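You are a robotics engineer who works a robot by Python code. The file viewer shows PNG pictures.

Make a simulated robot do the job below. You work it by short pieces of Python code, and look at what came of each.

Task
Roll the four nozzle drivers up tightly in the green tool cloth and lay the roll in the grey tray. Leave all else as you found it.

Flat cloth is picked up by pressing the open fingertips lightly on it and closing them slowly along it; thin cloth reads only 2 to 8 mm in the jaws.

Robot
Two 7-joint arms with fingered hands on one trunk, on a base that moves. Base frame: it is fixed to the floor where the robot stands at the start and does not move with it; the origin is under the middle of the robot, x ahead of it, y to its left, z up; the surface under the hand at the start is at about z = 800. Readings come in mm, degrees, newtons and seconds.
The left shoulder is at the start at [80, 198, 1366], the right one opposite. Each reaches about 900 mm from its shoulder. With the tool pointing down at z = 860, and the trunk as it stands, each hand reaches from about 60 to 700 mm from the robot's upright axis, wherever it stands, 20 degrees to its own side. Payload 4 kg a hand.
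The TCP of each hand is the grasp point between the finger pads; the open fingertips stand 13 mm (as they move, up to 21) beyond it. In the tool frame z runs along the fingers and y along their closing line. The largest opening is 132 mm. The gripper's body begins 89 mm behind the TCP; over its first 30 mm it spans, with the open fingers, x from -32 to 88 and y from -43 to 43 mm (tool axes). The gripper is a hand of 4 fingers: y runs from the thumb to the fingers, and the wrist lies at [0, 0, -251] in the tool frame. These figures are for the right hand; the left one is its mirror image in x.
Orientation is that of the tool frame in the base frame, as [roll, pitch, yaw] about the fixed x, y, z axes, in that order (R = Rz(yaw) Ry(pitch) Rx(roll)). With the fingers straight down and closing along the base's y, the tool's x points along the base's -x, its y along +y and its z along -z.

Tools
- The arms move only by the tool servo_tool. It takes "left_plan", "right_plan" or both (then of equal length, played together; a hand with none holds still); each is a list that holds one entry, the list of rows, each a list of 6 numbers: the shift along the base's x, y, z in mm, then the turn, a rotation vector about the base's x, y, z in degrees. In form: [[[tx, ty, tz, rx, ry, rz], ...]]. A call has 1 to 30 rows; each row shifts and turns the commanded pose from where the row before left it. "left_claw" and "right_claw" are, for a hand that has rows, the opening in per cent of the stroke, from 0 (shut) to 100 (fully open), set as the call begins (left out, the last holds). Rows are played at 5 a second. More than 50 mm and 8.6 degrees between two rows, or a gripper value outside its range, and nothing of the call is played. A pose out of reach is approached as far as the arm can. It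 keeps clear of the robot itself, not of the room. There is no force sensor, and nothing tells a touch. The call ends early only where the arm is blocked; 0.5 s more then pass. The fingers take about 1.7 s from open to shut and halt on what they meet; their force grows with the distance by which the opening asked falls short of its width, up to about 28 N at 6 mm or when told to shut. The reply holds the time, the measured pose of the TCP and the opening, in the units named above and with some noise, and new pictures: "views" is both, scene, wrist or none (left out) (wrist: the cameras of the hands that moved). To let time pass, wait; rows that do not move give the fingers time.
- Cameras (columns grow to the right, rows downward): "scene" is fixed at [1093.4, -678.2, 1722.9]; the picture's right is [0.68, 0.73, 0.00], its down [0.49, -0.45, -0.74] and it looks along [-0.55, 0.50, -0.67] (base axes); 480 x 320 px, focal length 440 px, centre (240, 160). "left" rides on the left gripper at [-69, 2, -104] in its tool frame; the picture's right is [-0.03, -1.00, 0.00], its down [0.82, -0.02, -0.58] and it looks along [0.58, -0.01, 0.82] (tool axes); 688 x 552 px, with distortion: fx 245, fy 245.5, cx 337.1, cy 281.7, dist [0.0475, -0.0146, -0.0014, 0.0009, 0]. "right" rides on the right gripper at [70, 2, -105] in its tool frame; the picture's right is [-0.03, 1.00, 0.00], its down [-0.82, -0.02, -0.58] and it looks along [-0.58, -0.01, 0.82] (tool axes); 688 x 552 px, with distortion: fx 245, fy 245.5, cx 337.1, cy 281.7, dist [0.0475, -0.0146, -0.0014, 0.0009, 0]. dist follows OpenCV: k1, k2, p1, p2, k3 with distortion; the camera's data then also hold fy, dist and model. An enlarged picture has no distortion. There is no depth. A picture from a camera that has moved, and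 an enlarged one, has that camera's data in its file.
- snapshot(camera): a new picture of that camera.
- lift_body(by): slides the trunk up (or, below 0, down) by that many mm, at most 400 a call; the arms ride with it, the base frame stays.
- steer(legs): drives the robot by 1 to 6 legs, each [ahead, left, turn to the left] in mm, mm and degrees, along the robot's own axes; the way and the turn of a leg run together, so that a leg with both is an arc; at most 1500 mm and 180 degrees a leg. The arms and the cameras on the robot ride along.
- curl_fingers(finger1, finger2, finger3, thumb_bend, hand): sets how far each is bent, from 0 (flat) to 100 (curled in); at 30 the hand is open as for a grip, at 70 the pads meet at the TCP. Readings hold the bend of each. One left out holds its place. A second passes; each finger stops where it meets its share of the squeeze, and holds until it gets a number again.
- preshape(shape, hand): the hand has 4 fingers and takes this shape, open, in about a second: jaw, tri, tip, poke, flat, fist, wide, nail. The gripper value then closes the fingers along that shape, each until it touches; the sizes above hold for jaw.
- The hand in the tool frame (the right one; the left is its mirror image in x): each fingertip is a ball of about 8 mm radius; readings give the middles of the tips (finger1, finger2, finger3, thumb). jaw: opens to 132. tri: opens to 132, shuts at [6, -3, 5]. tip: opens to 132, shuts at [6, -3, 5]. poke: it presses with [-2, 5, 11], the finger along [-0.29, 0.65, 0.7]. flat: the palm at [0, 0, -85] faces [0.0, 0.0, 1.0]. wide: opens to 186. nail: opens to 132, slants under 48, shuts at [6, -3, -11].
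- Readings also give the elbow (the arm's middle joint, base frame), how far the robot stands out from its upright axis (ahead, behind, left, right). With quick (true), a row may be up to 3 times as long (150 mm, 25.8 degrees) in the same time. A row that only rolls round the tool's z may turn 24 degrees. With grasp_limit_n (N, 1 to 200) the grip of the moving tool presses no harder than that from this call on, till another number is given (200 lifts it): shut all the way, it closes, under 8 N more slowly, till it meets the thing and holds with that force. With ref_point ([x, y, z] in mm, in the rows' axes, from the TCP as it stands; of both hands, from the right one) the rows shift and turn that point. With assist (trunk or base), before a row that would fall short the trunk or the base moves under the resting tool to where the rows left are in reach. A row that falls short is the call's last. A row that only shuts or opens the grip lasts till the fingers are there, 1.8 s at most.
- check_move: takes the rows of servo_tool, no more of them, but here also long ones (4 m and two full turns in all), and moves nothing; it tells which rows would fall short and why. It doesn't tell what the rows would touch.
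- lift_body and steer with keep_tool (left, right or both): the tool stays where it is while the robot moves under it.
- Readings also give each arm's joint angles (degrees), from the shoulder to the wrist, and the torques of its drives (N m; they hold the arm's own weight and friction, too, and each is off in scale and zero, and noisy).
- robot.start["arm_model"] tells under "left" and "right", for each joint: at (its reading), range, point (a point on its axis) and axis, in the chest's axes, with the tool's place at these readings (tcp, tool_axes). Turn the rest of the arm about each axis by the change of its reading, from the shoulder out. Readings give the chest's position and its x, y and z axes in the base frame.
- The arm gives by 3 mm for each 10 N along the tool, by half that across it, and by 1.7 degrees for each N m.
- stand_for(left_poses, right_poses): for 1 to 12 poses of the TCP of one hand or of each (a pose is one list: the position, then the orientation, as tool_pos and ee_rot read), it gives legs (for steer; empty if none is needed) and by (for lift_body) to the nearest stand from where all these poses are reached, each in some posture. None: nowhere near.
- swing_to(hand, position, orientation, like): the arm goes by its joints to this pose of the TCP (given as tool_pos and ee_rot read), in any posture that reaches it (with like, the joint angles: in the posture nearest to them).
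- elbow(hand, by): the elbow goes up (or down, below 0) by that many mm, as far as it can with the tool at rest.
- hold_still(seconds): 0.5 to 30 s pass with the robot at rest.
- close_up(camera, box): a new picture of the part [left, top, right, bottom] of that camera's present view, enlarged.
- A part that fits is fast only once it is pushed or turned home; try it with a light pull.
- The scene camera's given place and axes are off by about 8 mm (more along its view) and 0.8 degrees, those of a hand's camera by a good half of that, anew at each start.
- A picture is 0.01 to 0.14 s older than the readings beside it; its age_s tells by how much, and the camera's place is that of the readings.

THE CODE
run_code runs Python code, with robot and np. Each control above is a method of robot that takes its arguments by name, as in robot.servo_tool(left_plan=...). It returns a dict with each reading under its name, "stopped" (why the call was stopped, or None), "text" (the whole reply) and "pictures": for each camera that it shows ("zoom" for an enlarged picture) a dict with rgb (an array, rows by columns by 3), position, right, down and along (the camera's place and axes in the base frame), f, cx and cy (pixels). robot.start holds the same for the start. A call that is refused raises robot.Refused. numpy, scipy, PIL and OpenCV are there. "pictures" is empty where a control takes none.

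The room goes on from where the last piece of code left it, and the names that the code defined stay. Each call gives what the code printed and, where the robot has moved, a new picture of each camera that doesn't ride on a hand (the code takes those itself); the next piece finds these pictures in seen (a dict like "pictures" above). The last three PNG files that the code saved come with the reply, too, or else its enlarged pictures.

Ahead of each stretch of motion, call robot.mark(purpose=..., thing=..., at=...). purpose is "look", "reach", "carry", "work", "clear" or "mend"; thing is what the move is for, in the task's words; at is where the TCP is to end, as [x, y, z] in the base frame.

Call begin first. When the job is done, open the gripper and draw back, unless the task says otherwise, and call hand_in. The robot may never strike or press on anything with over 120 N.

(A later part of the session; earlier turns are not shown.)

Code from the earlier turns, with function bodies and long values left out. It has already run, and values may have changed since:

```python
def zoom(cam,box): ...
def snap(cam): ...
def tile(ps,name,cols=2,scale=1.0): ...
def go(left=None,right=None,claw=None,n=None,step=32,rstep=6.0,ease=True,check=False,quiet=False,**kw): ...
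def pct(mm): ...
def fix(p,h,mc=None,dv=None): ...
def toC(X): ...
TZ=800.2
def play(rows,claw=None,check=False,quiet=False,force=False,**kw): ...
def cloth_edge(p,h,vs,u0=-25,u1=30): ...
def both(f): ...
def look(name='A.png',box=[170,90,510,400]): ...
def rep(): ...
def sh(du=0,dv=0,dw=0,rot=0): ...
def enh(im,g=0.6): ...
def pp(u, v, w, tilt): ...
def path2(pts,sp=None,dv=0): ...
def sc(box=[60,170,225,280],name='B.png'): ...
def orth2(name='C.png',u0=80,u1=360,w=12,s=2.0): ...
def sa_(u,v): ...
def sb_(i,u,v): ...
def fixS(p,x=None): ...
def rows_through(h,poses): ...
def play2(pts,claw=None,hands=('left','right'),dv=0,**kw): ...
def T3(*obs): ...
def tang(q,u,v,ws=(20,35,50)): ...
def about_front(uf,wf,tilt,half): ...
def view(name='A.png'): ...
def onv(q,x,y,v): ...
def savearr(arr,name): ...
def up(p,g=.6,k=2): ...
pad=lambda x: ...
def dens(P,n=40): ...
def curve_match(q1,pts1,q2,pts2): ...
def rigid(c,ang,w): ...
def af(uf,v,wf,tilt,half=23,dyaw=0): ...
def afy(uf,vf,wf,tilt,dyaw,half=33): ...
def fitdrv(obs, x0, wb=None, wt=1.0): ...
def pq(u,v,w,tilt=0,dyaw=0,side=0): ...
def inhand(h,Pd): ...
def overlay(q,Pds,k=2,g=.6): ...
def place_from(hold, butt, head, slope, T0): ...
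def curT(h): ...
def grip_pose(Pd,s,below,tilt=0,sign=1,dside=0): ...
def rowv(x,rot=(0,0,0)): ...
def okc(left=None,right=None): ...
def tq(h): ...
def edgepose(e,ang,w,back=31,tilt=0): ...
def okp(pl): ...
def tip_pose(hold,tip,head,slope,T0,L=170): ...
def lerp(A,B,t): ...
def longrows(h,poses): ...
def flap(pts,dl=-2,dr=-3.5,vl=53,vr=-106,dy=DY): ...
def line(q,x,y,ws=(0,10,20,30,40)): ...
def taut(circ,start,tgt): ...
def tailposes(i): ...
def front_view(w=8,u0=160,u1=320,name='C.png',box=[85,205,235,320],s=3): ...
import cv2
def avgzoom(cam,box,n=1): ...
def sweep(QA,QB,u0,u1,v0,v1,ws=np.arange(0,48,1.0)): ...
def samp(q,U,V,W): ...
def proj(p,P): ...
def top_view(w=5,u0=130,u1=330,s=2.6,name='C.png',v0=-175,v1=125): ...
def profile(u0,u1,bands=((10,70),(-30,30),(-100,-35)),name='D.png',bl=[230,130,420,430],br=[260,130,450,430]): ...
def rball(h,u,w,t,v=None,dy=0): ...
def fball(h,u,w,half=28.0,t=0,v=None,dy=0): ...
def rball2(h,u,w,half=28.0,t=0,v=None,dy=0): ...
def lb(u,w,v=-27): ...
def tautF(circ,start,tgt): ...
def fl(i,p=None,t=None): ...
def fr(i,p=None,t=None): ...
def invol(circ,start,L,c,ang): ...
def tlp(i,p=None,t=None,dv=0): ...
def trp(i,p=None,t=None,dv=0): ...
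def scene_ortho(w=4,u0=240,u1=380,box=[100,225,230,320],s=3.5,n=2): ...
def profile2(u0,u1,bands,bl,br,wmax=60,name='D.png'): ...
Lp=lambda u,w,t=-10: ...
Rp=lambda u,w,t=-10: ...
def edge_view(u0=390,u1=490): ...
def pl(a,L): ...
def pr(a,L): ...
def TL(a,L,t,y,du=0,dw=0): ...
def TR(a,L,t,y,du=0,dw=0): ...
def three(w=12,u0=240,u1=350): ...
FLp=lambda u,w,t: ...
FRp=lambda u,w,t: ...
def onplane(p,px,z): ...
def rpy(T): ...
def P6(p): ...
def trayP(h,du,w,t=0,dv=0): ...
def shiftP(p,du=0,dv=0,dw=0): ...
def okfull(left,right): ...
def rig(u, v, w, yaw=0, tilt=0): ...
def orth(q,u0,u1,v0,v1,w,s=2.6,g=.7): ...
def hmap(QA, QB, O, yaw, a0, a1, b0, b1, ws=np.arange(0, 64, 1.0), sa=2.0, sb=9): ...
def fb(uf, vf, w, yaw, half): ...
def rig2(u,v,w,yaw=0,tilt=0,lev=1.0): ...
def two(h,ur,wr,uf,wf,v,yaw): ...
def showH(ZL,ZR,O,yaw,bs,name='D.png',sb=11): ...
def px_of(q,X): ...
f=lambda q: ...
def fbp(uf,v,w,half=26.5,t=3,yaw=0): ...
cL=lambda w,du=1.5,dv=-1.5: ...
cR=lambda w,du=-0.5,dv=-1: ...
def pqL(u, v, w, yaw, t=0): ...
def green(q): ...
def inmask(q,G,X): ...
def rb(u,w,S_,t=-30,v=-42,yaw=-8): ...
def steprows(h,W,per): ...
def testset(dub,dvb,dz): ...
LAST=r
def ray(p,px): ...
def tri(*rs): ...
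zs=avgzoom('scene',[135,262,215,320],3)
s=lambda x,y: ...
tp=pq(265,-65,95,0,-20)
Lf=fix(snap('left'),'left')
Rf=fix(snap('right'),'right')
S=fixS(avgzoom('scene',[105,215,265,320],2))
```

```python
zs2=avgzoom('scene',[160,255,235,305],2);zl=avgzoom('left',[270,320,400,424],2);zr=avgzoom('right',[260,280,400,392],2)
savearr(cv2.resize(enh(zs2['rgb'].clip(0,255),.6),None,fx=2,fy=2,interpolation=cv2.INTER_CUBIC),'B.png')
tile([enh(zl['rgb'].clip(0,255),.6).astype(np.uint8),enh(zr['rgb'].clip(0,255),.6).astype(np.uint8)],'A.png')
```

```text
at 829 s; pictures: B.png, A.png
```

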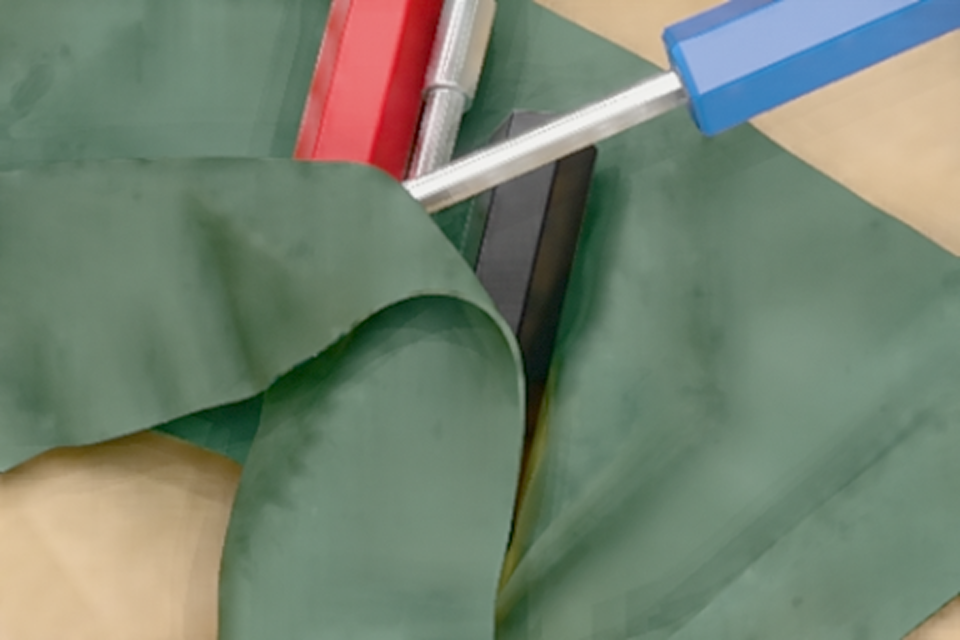

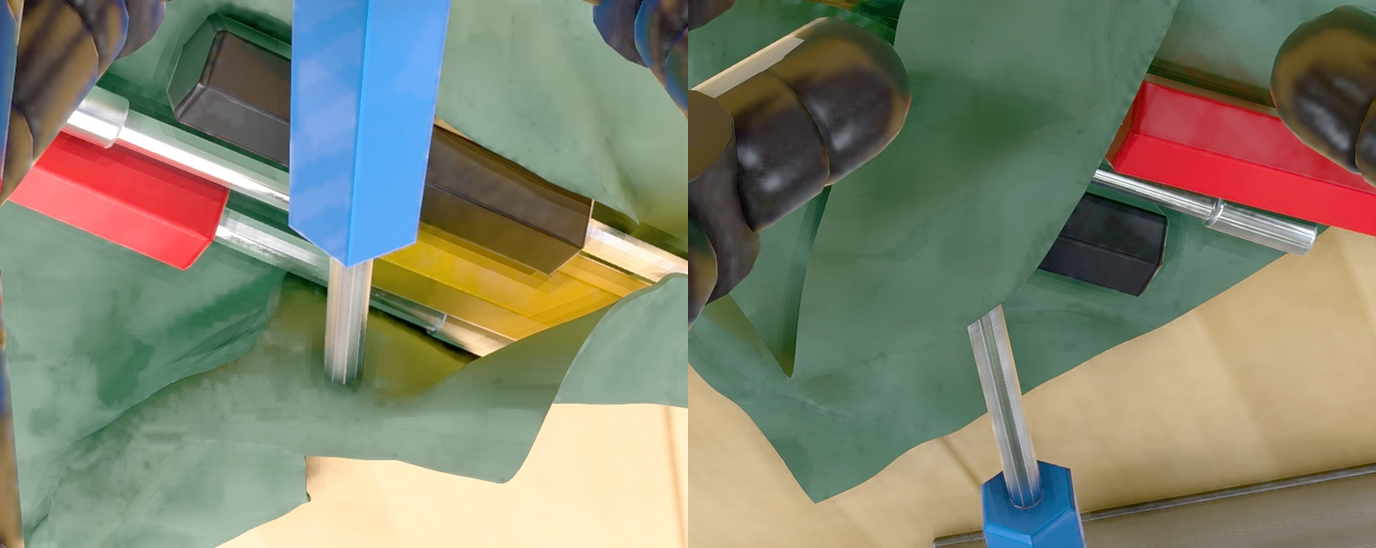

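```python
tp=pq(243,-2,50,0,35)
robot.mark(purpose='mend',thing='green tool cloth, hold it down',at=[float(x) for x in pq(243,-2,6,0,35)[0]])
r=go(right=[pq(245,-10,85,0,15),tp],claw={'right':pct(8)},n=9,quiet=True)
a,b=view('A.png')
z=sc([90,225,260,320])
rep()
```

```text
left tcp [349.4 164.8  67.6] cmd [350.9 165.5  66.2] open 5.6 tips [[332.0, 150.0, 65.0], [350.0, 184.0, 62.0], [360.0, 144.0, 63.0], [359.0, 180.0, 63.0]] tq [11.87, 10.94, 5.76]
right tcp [241.   -2.2  56. ] cmd [243.   -2.   55.2] open 7.2 tips [[221.0, 5.0, 51.0], [241.0, -24.0, 51.0], [241.0, 20.0, 51.0], [261.0, -10.0, 51.0]] tq [2.98, 10.52, 5.03]
at 831 s; pictures: scene, A.png, B.png
```

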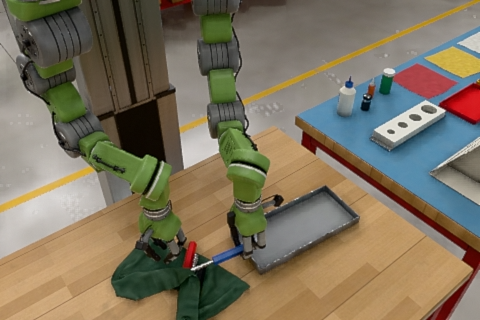

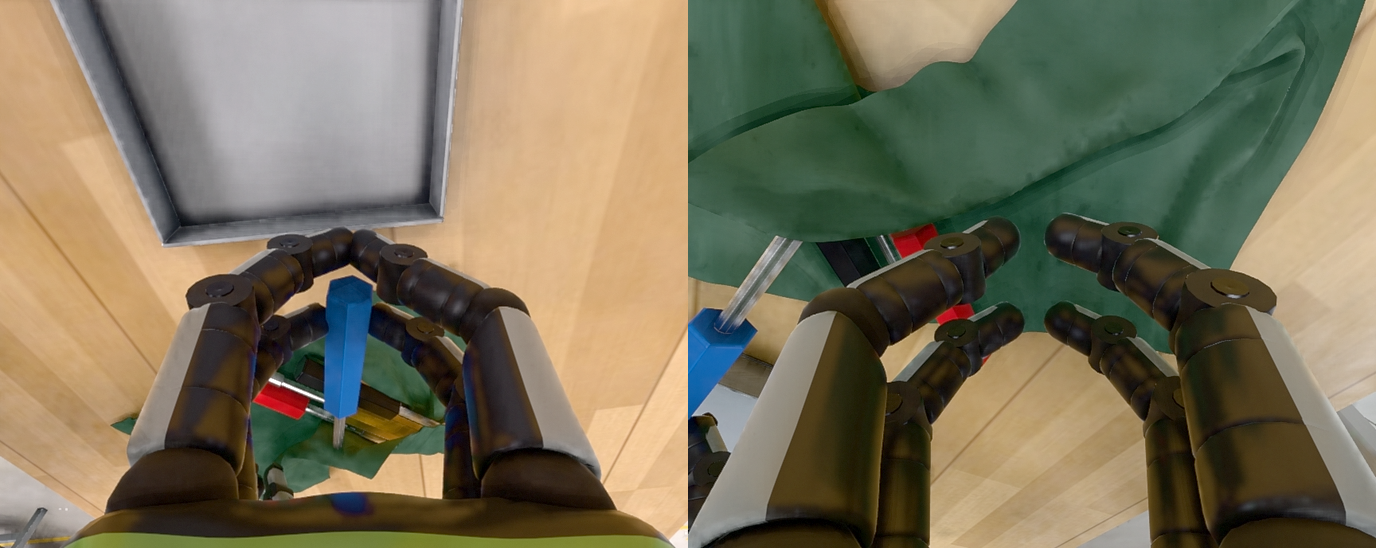

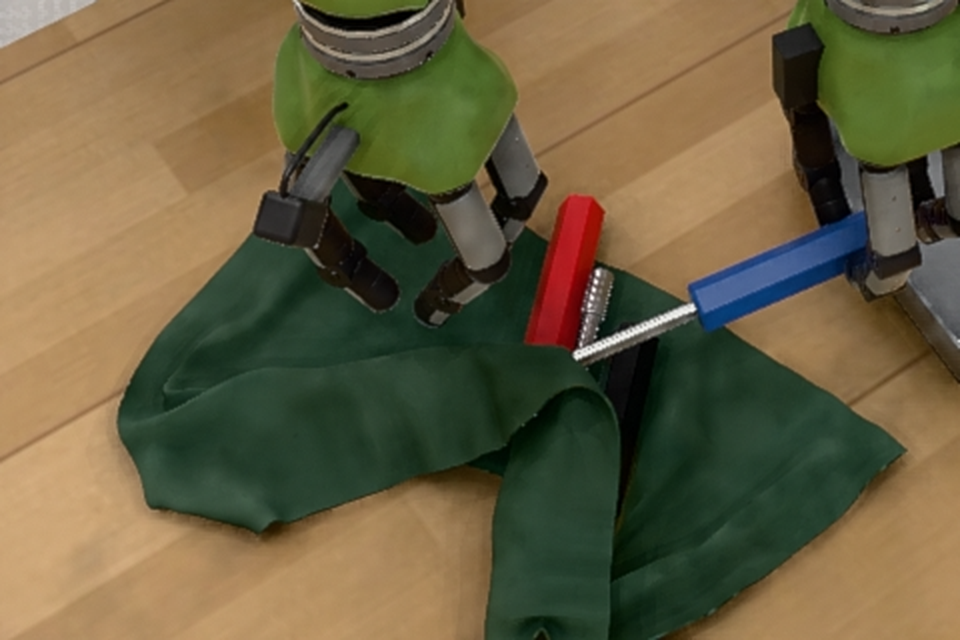

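```python
r=go(right=[pq(244,-3,5.0,0,35)],n=5,quiet=True)
print(LAST['right_joint torques'])
r=play({'left':[sh(1.5,6,7)]*6},quiet=True)
print(LAST['left_joint torques'])
a,b=view('A.png')
z=sc([110,225,280,320])
rep()
```

```text
[-0.07, 1.41, 7.17, 3.22, 0.36, 0.02, 0.2]
[-1.42, 11.03, 12.23, 5.55, -0.12, 0.05, -0.09]
left tcp [357.6 199.5 107.6] cmd [359.9 201.5 108.2] open 5.6 tips [[340.0, 185.0, 105.0], [358.0, 218.0, 102.0], [368.0, 179.0, 103.0], [367.0, 215.0, 103.0]] tq [11.03, 12.23, 5.55]
right tcp [ 2.434e+02 -2.000e-01  1.460e+01] cmd [244.   -3.   10.2] open 8.1 tips [[224.0, 7.0, 9.0], [244.0, -22.0, 9.0], [243.0, 21.0, 9.0], [264.0, -9.0, 9.0]] tq [0.63, 6.5, 3.29]
at 835 s; pictures: scene, A.png, B.png
```

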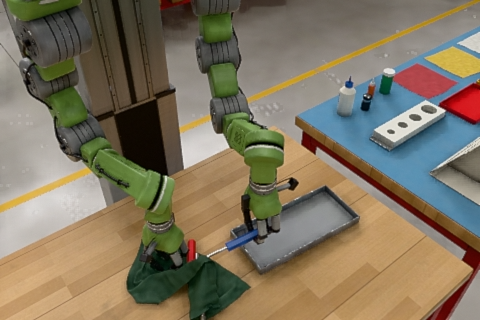

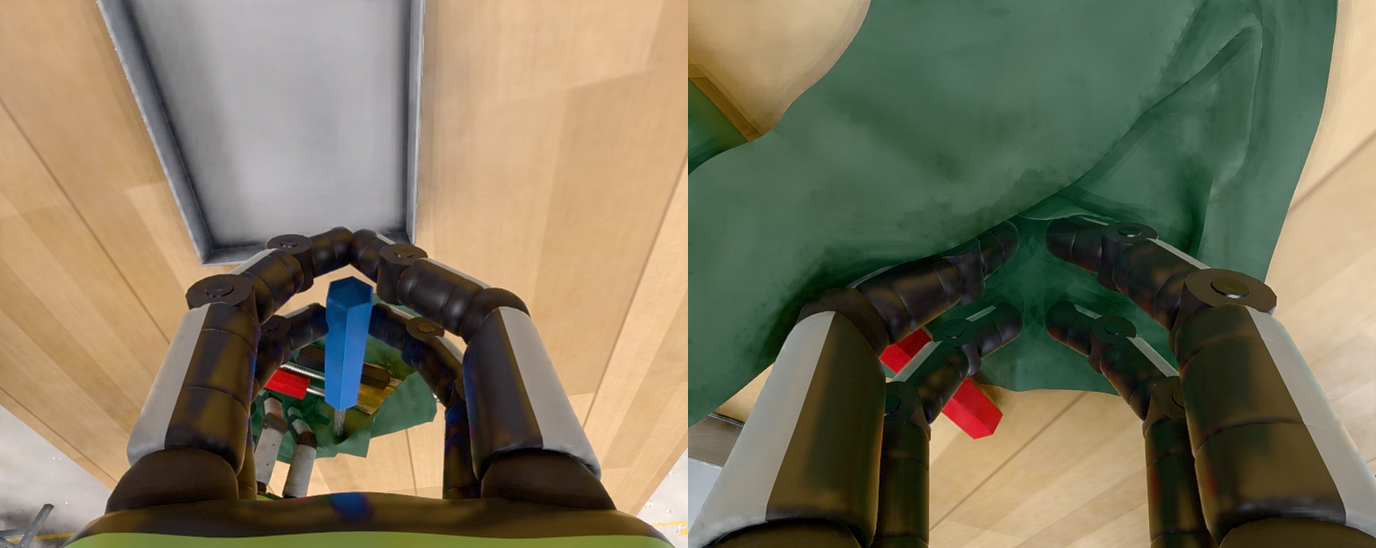

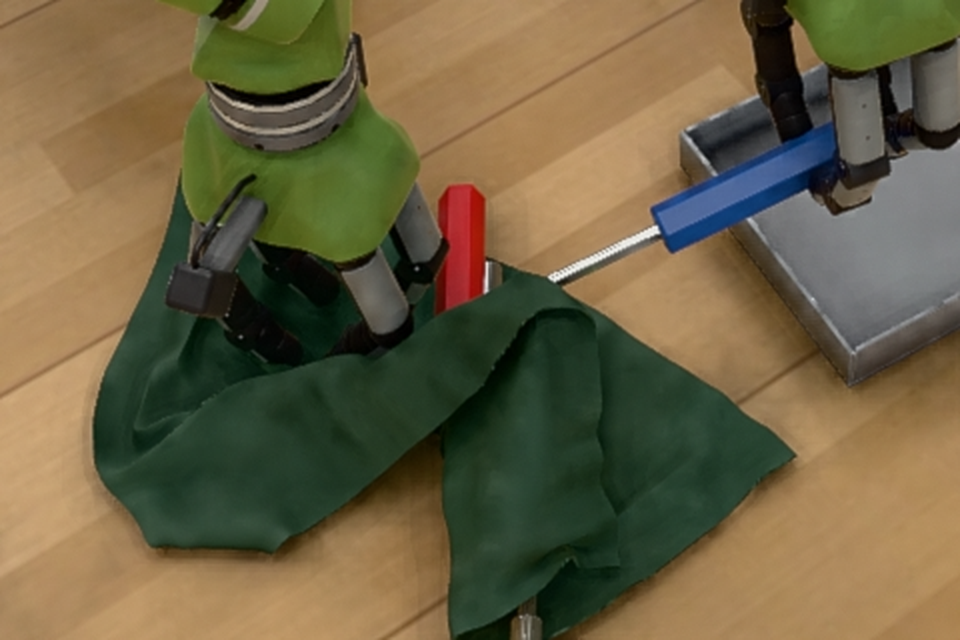

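```python
r=play({'left':[sh(1.5,6,4)]*5},quiet=True)
print(LAST['left_joint torques'])
a,b=view('A.png')
z=sc([110,215,290,320])
rep()
```

```text
[-0.61, 11.09, 12.5, 5.97, -0.23, -0.2, 0.0]
left tcp [365.6 230.5 129. ] cmd [367.4 231.5 128.2] open 5.6 tips [[348.0, 215.0, 125.0], [366.0, 249.0, 124.0], [376.0, 210.0, 124.0], [375.0, 246.0, 125.0]] tq [11.09, 12.5, 5.97]
right tcp [ 2.434e+02 -2.000e-01  1.400e+01] cmd [244.   -3.   10.2] open 7.7 tips [[224.0, 7.0, 9.0], [244.0, -22.0, 9.0], [242.0, 20.0, 9.0], [264.0, -7.0, 9.0]] tq [0.62, 6.42, 2.64]
at 837 s; pictures: scene, A.png, B.png
```

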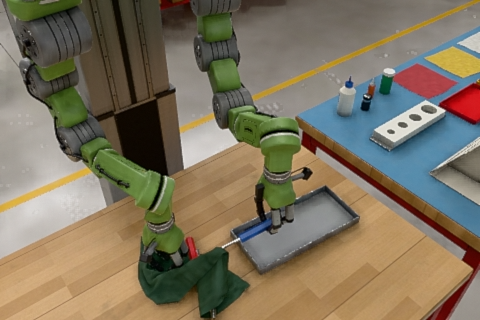

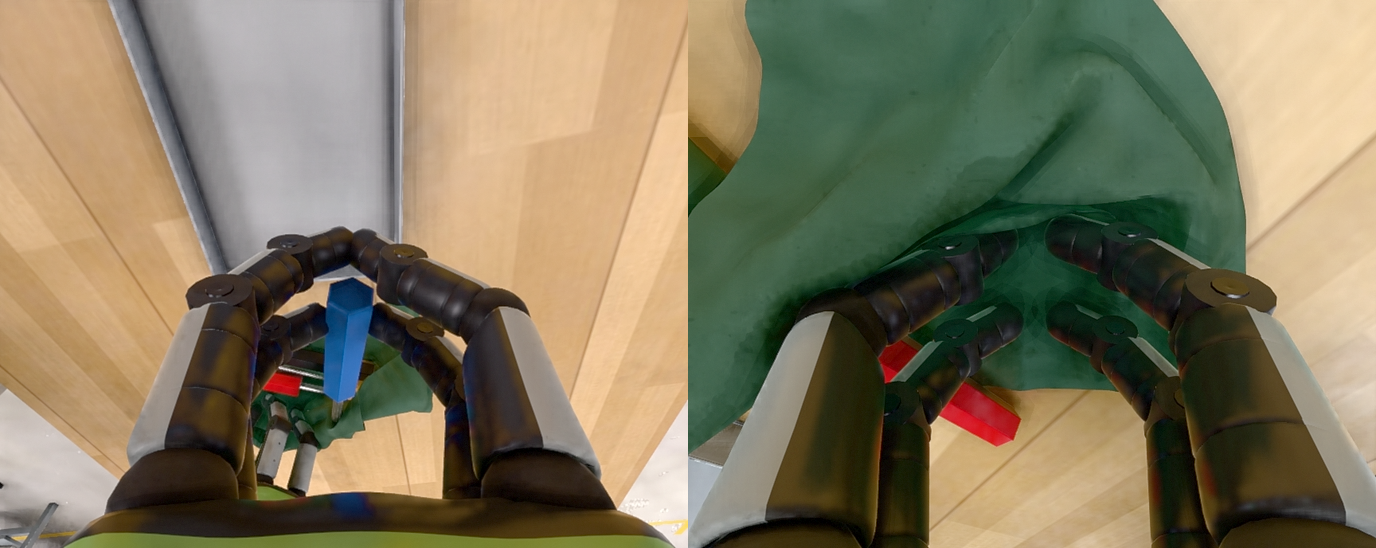

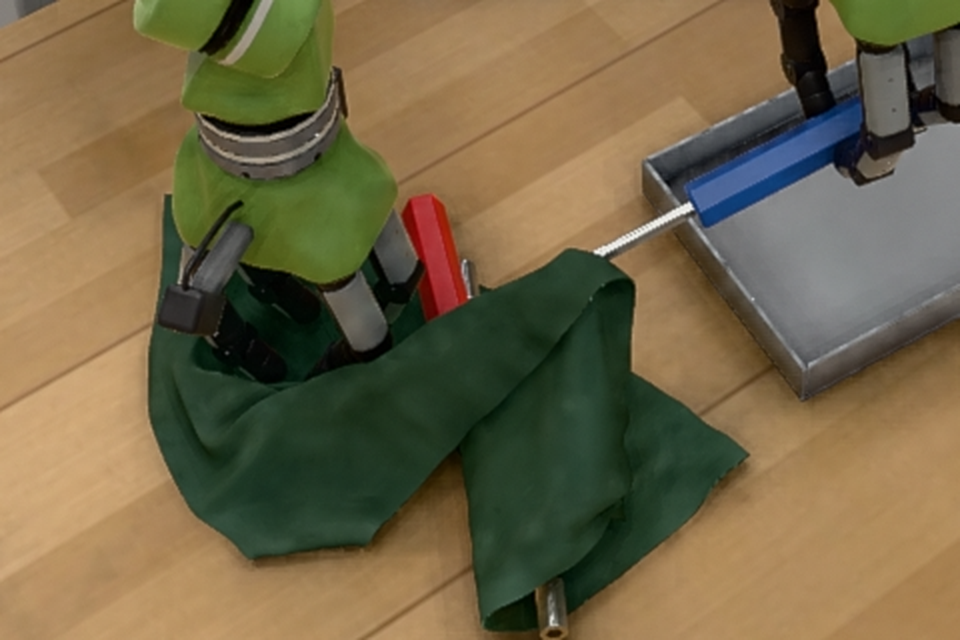

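```python
for i in range(3):
    r=play({'left':[sh(2,5,4.5)]*3},quiet=True)
    print(LAST['left_joint torques'])
    zz=zoom('scene',[170,200,290,280])
    if i==0: zs=[]
    zs.append(zz['rgb'])
    if abs(LAST['left_joint torques'][5])>2.0: break
tile(zs,'C.png',cols=3)
a,b=view('A.png')
z=sc([110,205,300,320])
rep()
```

```text
[-0.14, 11.77, 13.12, 5.37, -0.29, -0.12, 0.06]
[-0.02, 12.16, 13.4, 5.38, -0.47, -0.21, -0.04]
[0.33, 11.62, 14.43, 6.21, -0.52, -0.6, 0.08]
left tcp [383.2 276.6 168.3] cmd [385.4 276.5 168.7] open 5.6 tips [[366.0, 261.0, 164.0], [383.0, 296.0, 163.0], [393.0, 256.0, 164.0], [393.0, 292.0, 164.0]] tq [11.62, 14.43, 6.21]
right tcp [243.5   1.1  14.4] cmd [244.   -3.   10.2] open 5.6 tips [[227.0, 11.0, 10.0], [239.0, 20.0, 10.0], [248.0, -18.0, 11.0], [262.0, -8.0, 11.0]] tq [0.13, 6.52, 3.19]
at 844 s; pictures: scene, C.png, A.png, B.png
```

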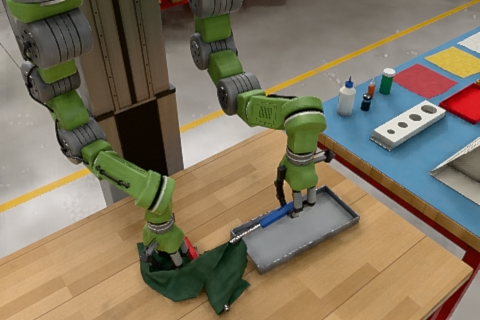

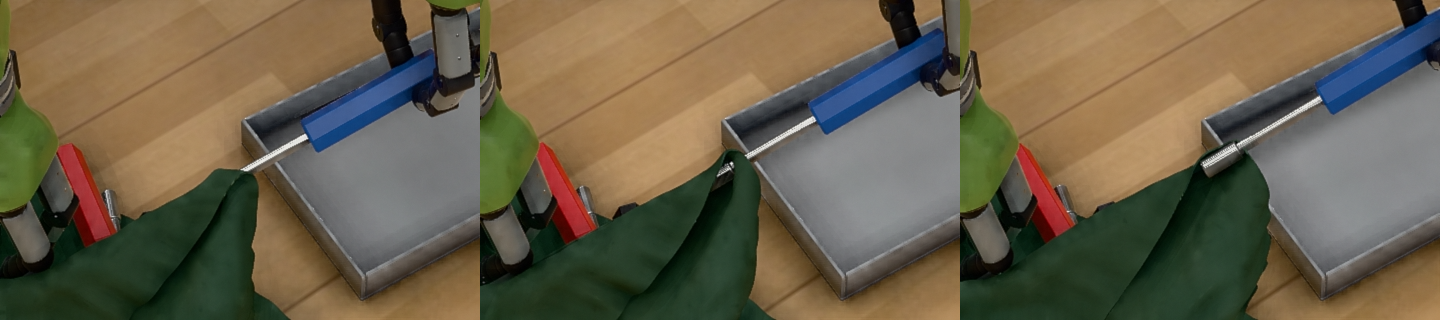

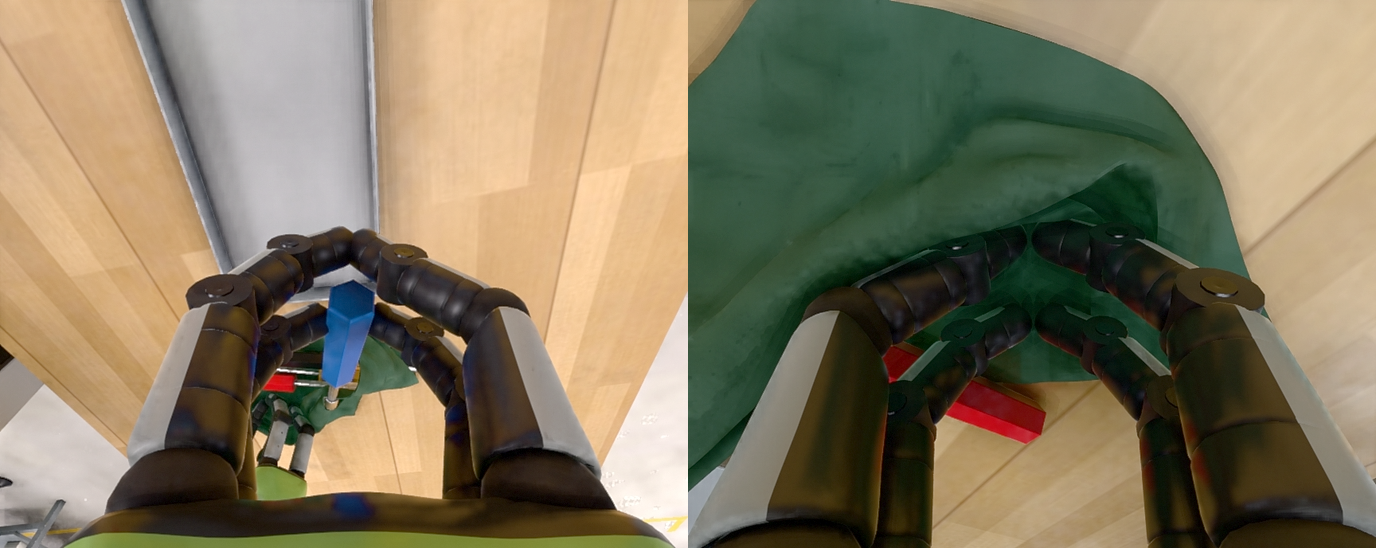

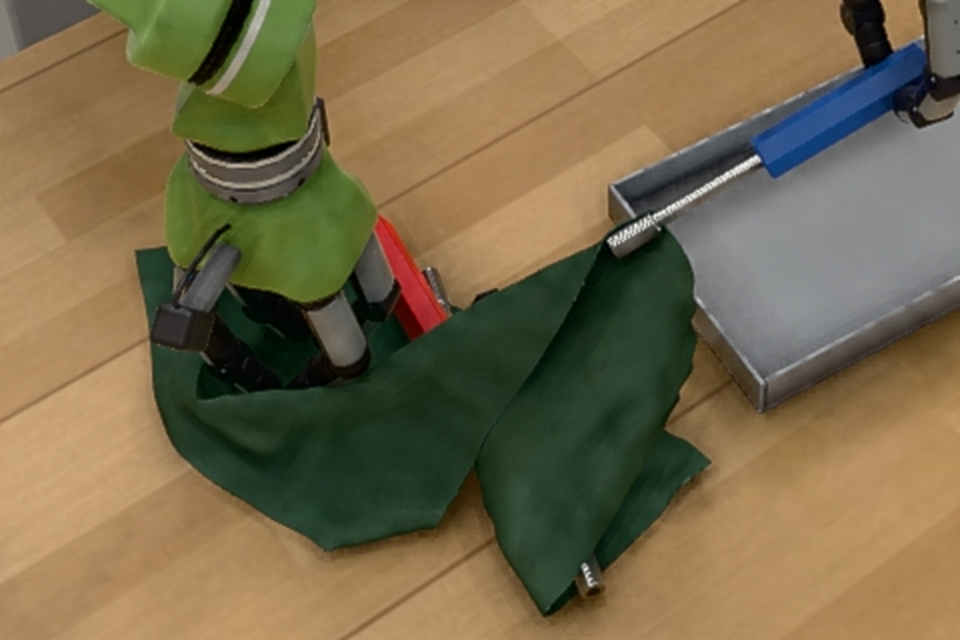

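```python
zz=fixS(zoom('scene',[170,200,290,280]));
zl=fix(avgzoom('left',[290,300,390,380],1),'left')
savearr(enh(zl['rgb'].clip(0,255),.7),'A.png')
W=[pq(412,215,168,0,-8),pq(428,150,150,0,-2),pq(430,95,112,0,4)]
print(okc(left=W))
for w in (100,115,130): print(np.round(toC(onplane(zz,(1200-960+36,150),TZ+w)),0))
```

```text
ok
[338. 149. 100.]
[348. 142. 115.]
[358. 135. 130.]
at 849 s; pictures: scene, A.png
```

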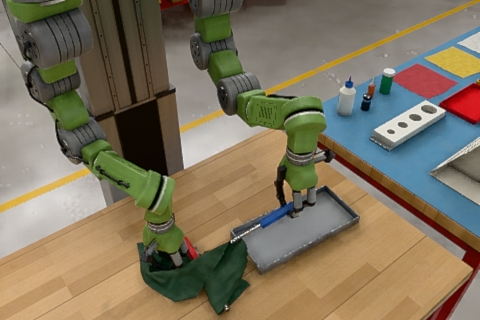

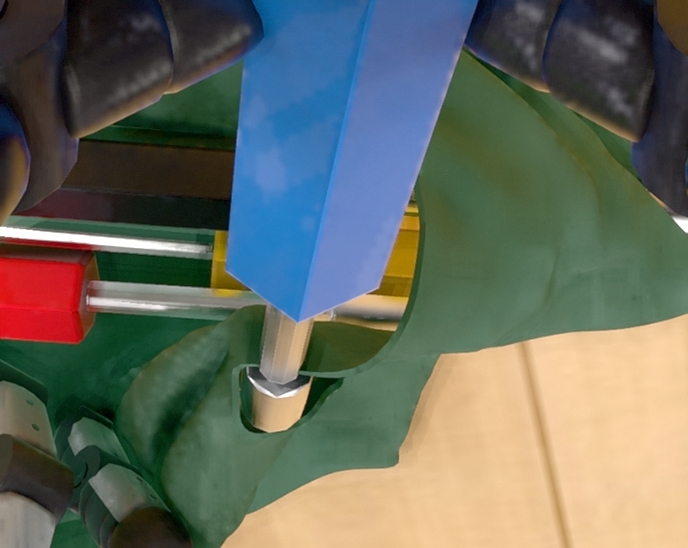

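```python
W=[pq(402,222,168,0,-8),pq(410,155,160,0,-2),pq(412,95,118,0,4),pq(412,62,84,0,6)]
robot.mark(purpose='mend',thing='green tool cloth, lay its side open',at=[float(x) for x in W[-1][0]])
r=go(left=W,step=22,quiet=True)
print(LAST['left_joint torques'])
a,b=view('A.png')
z=sc([110,205,300,320])
rep()
```

```text
[-1.04, 17.03, 13.48, 6.16, 0.07, 0.06, 0.02]
left tcp [408.9  59.2  91. ] cmd [412.   62.   89.2] open 5.5 tips [[396.0, 40.0, 88.0], [403.0, 77.0, 86.0], [413.0, 77.0, 86.0], [425.0, 42.0, 86.0]] tq [17.03, 13.48, 6.16]
right tcp [244.6   0.6  12.8] cmd [244.   -3.   10.2] open 5.4 tips [[228.0, 11.0, 9.0], [241.0, 20.0, 9.0], [248.0, -19.0, 9.0], [262.0, -9.0, 10.0]] tq [1.16, 5.81, 2.93]
at 853 s; pictures: scene, A.png, B.png
```

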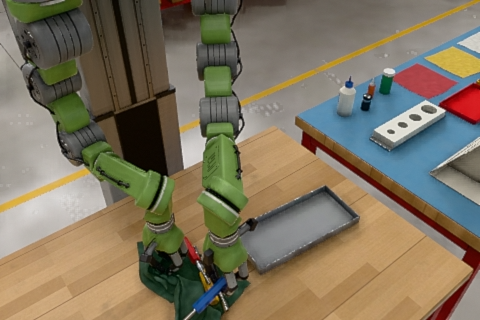

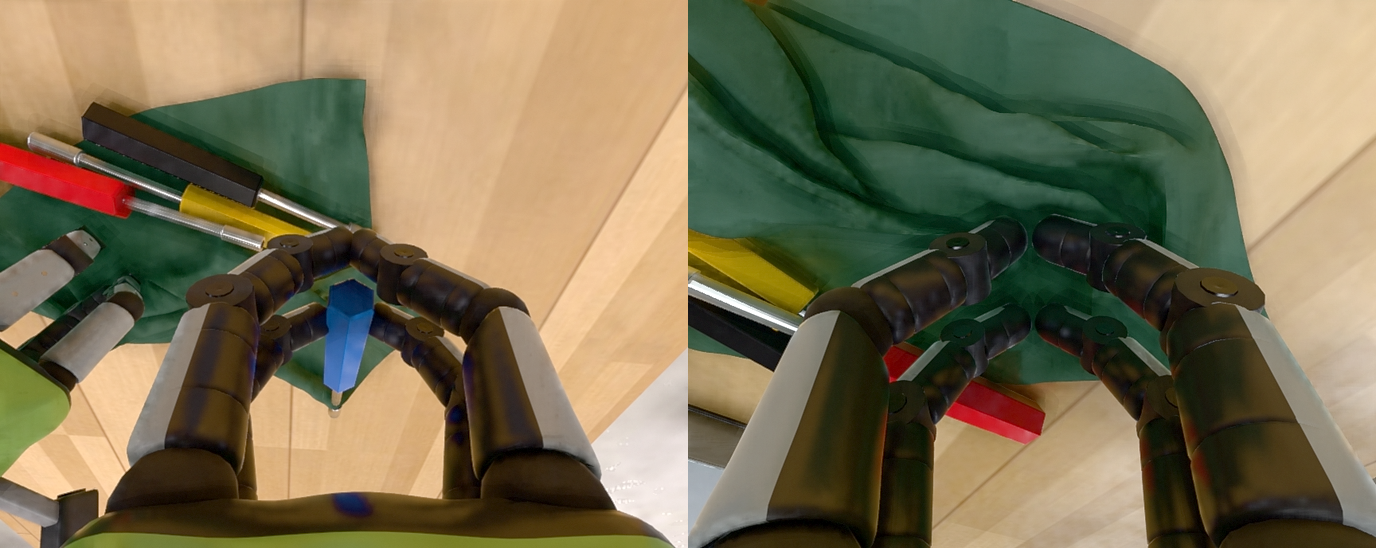

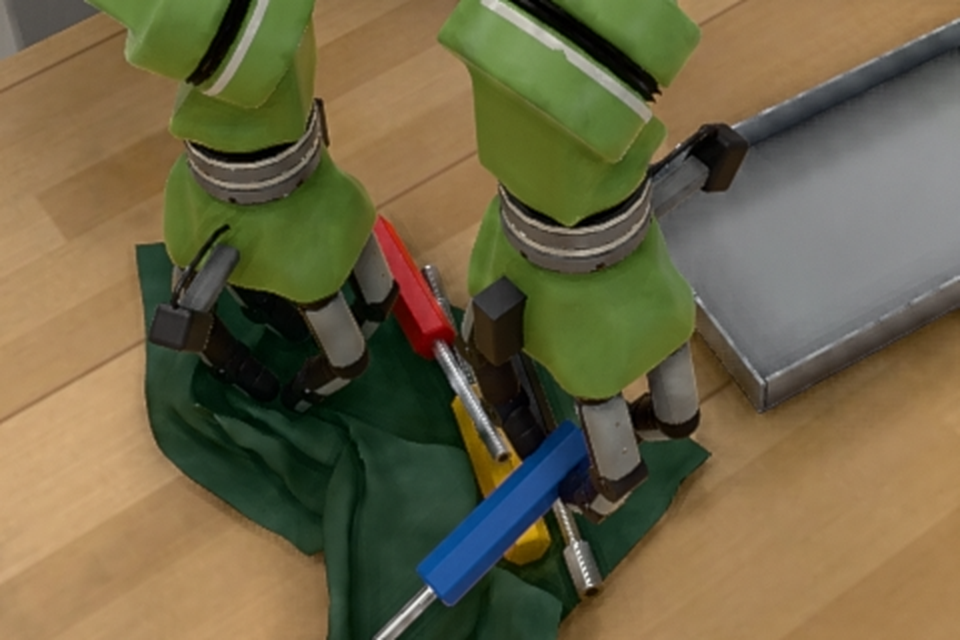

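```python
r=play({'left':[sh(7,-2,0)]*6},quiet=True)
print(LAST['left_joint torques'])
a,b=view('A.png')
z=sc([110,205,300,320])
rep()
```

```text
[-1.18, 19.29, 13.76, 6.36, -0.15, -0.04, 0.06]
left tcp [452.7  50.2  90.5] cmd [454.   50.   89.2] open 5.5 tips [[440.0, 31.0, 88.0], [447.0, 68.0, 85.0], [457.0, 68.0, 86.0], [469.0, 33.0, 86.0]] tq [19.29, 13.76, 6.36]
right tcp [2.449e+02 1.000e-01 1.280e+01] cmd [244.   -3.   10.2] open 5.4 tips [[228.0, 10.0, 9.0], [241.0, 19.0, 9.0], [249.0, -20.0, 9.0], [263.0, -10.0, 10.0]] tq [0.16, 6.78, 3.58]
at 855 s; pictures: scene, A.png, B.png
```

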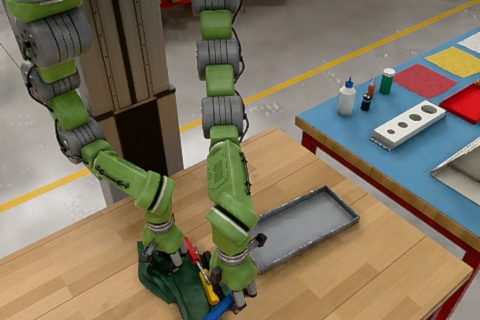

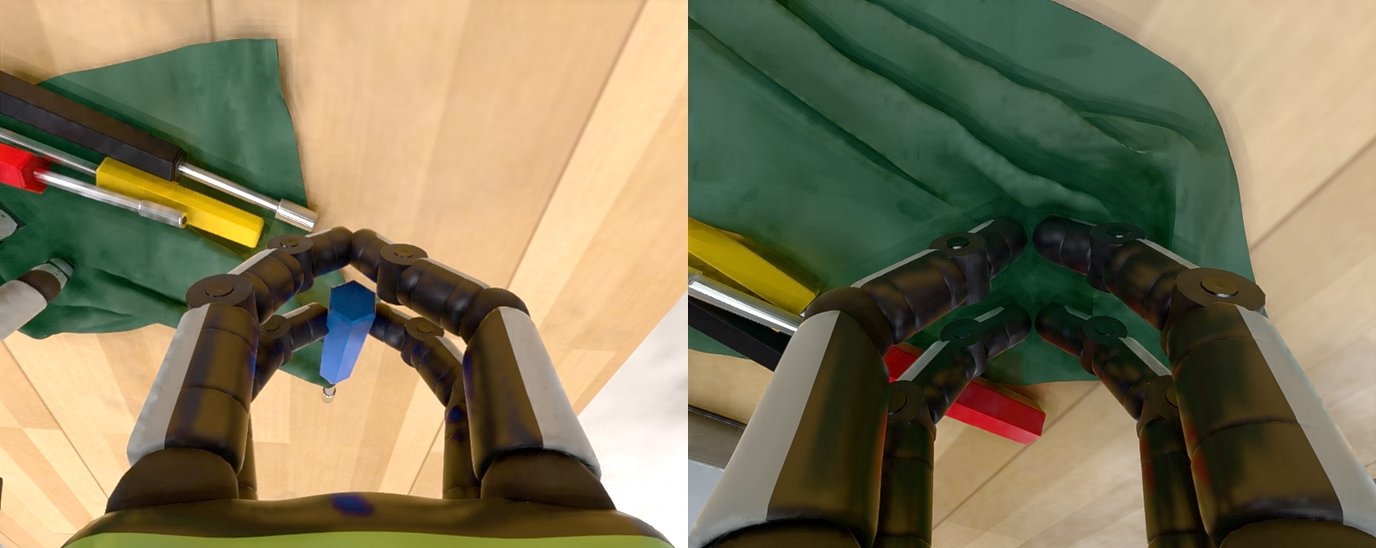

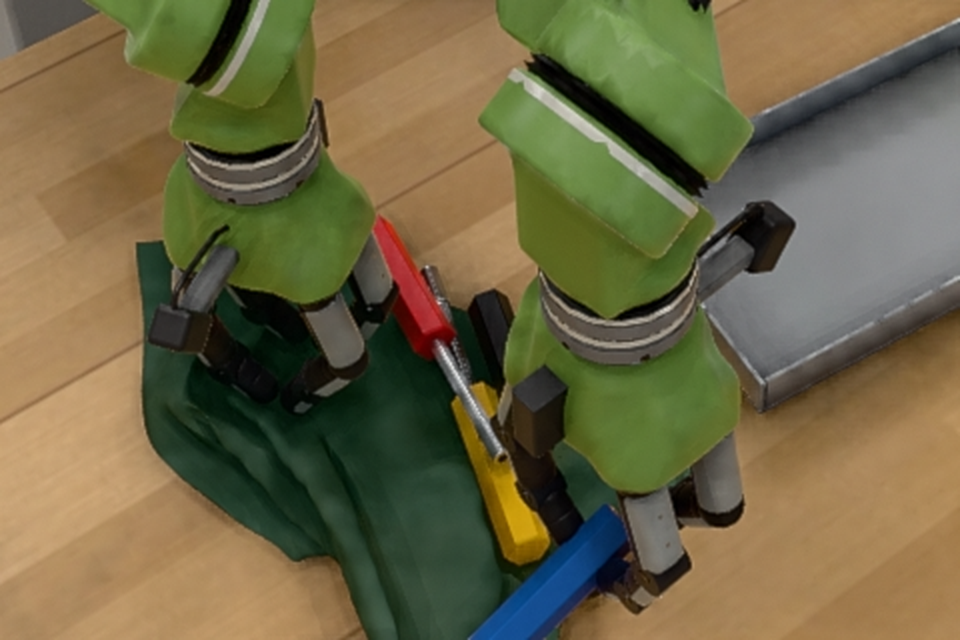

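```python
zl=fix(avgzoom('left',[270,290,390,386],2),'left')
savearr(enh(zl['rgb'].clip(0,255),.7),'A.png')
Lf=fix(snap('left'),'left');savearr(orth(Lf,180,520,-190,150,2,2.4),'C.png')
```

```text
at 855 s; pictures: A.png, C.png
```

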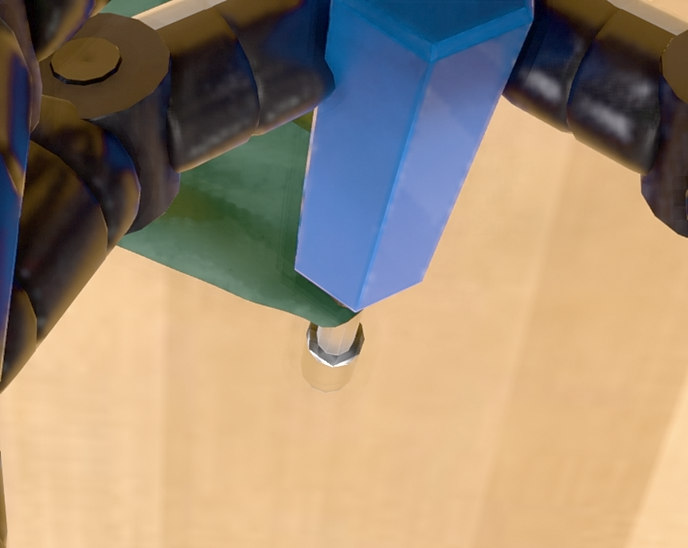

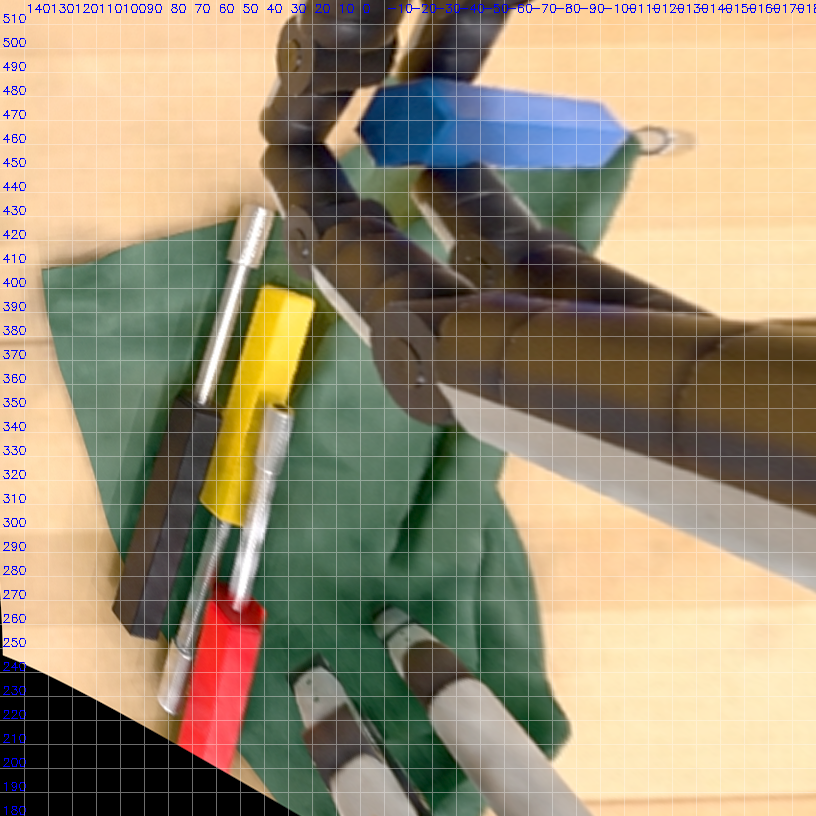

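```python
r=go(left=[pq(464,44,88,0,14)],n=6,quiet=True)
print(LAST['left_joint torques'])
zl=fix(avgzoom('left',[250,270,420,406],1),'left')
savearr(enh(zl['rgb'].clip(0,255),.7),'A.png')
z=sc([110,205,300,320])
rep()
```

```text
[-0.55, 20.4, 14.69, 6.41, -0.09, -0.4, 0.08]
left tcp [461.8  44.5  93.9] cmd [464.   44.   93.2] open 5.6 tips [[452.0, 24.0, 91.0], [454.0, 62.0, 89.0], [464.0, 63.0, 90.0], [480.0, 30.0, 89.0]] tq [20.4, 14.69, 6.41]
right tcp [243.7  -0.8  14.5] cmd [244.   -3.   10.2] open 5.4 tips [[227.0, 9.0, 10.0], [240.0, 19.0, 11.0], [247.0, -21.0, 11.0], [262.0, -11.0, 12.0]] tq [0.62, 6.32, 3.34]
at 858 s; pictures: scene, A.png, B.png
```

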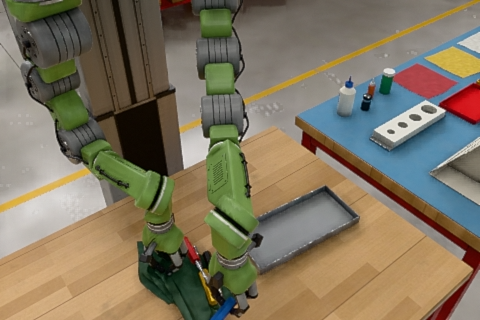

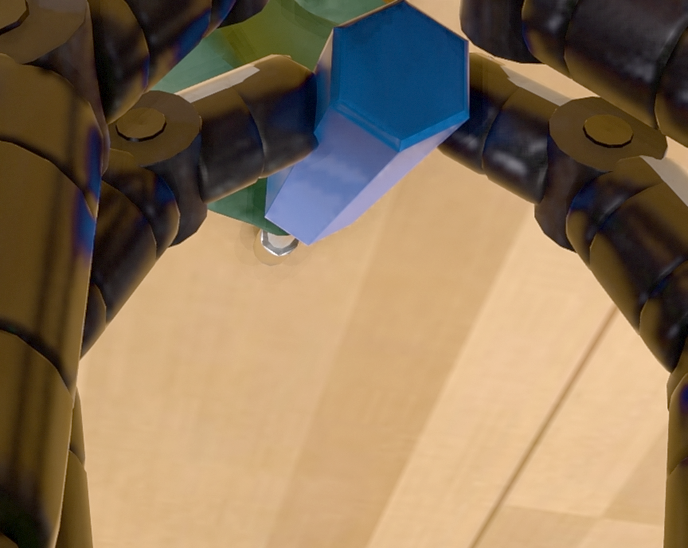

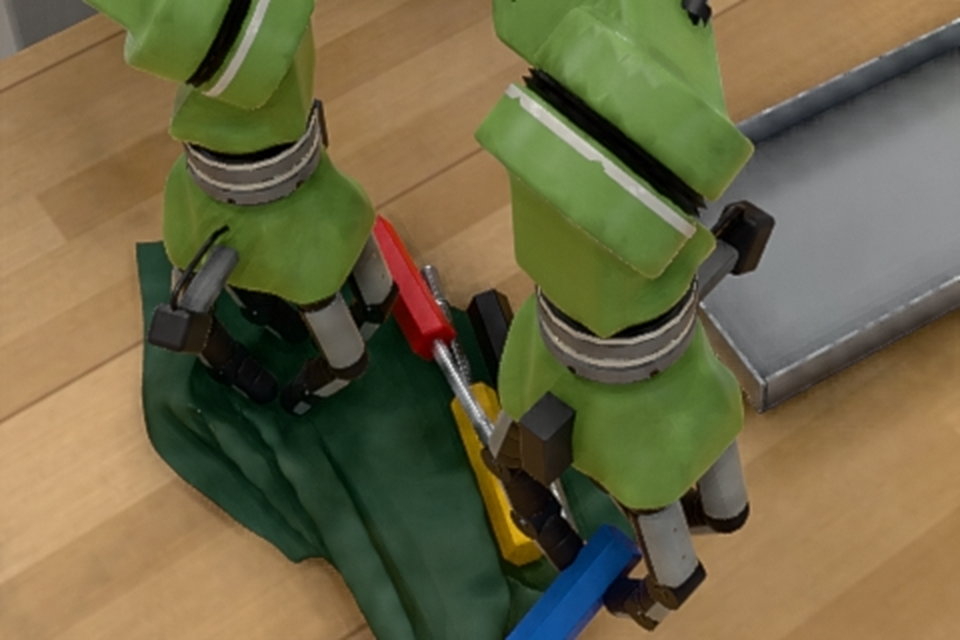

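```python
W=[pq(466,58,52,0,10),pq(470,68,12,0,6)]
robot.mark(purpose='mend',thing='blue nozzle driver, regrip',at=[float(x) for x in W[-1][0]])
r=go(left=W,right=[pq(246,-6,30,0,30),pq(275,-60,80,0,10)],claw={'right':pct(10)},n=9,quiet=True)
a,b=view('A.png')
z=sc([110,205,300,320])
rep()
```

```text
left tcp [467.9  65.5  18.2] cmd [470.   68.   17.2] open 5.6 tips [[455.0, 46.0, 16.0], [462.0, 84.0, 13.0], [472.0, 83.0, 14.0], [484.0, 49.0, 13.0]] tq [17.84, 12.43, 5.35]
right tcp [274.  -59.8  85.8] cmd [275.  -60.   85.2] open 9.9 tips [[264.0, -79.0, 81.0], [258.0, -45.0, 80.0], [284.0, -39.0, 81.0], [291.0, -76.0, 80.0]] tq [4.68, 11.21, 5.08]
at 860 s; pictures: scene, A.png, B.png
```

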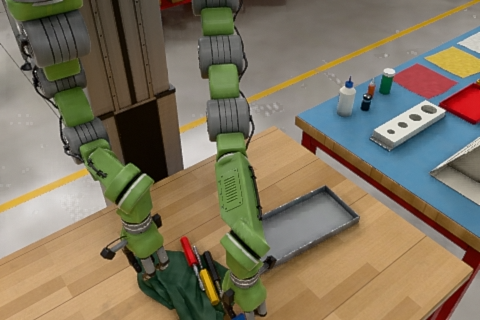

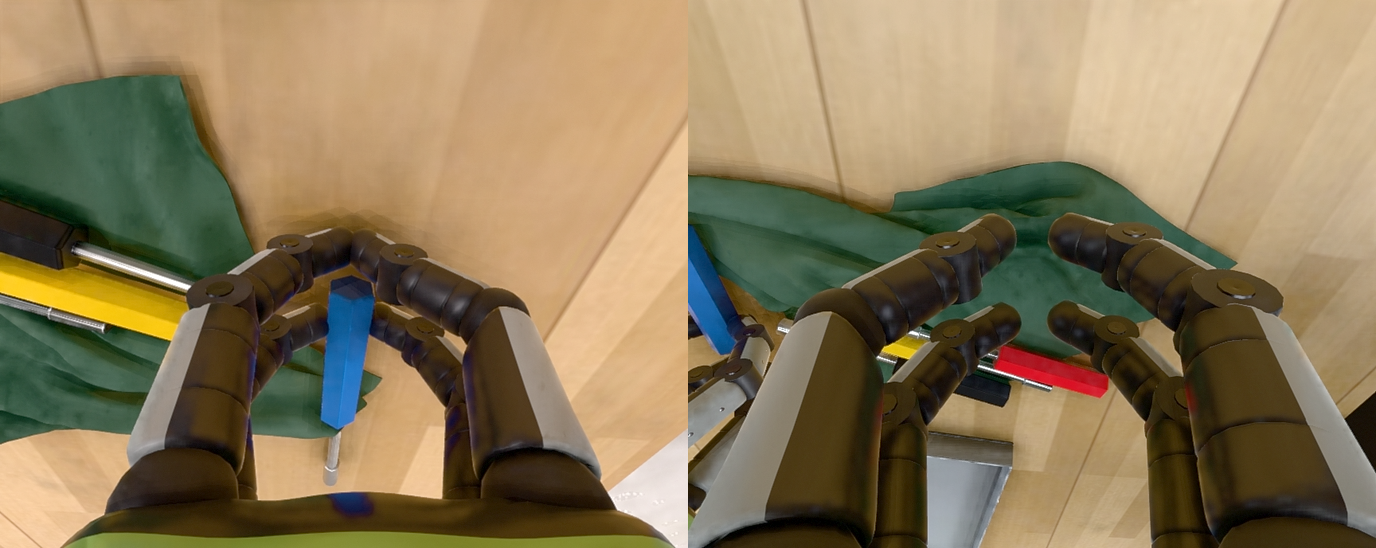

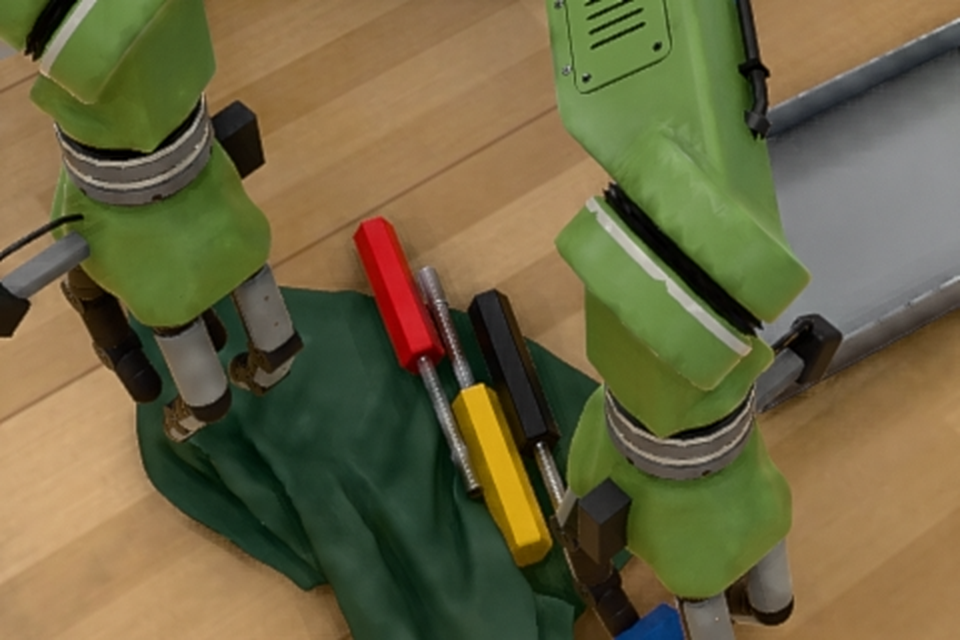

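```python
zl=fix(avgzoom('left',[270,340,400,444],2),'left')
Rf=fix(snap('right'),'right')
zr=fix(avgzoom('right',[20,130,240,330],2),'right')
tile([enh(zl['rgb'].clip(0,255),.7).astype(np.uint8),enh(zr['rgb'].clip(0,255),.7).astype(np.uint8)],'A.png')
savearr(orth(Rf,100,520,-190,150,2,2.0),'C.png')
```

```text
at 860 s; pictures: A.png, C.png
```

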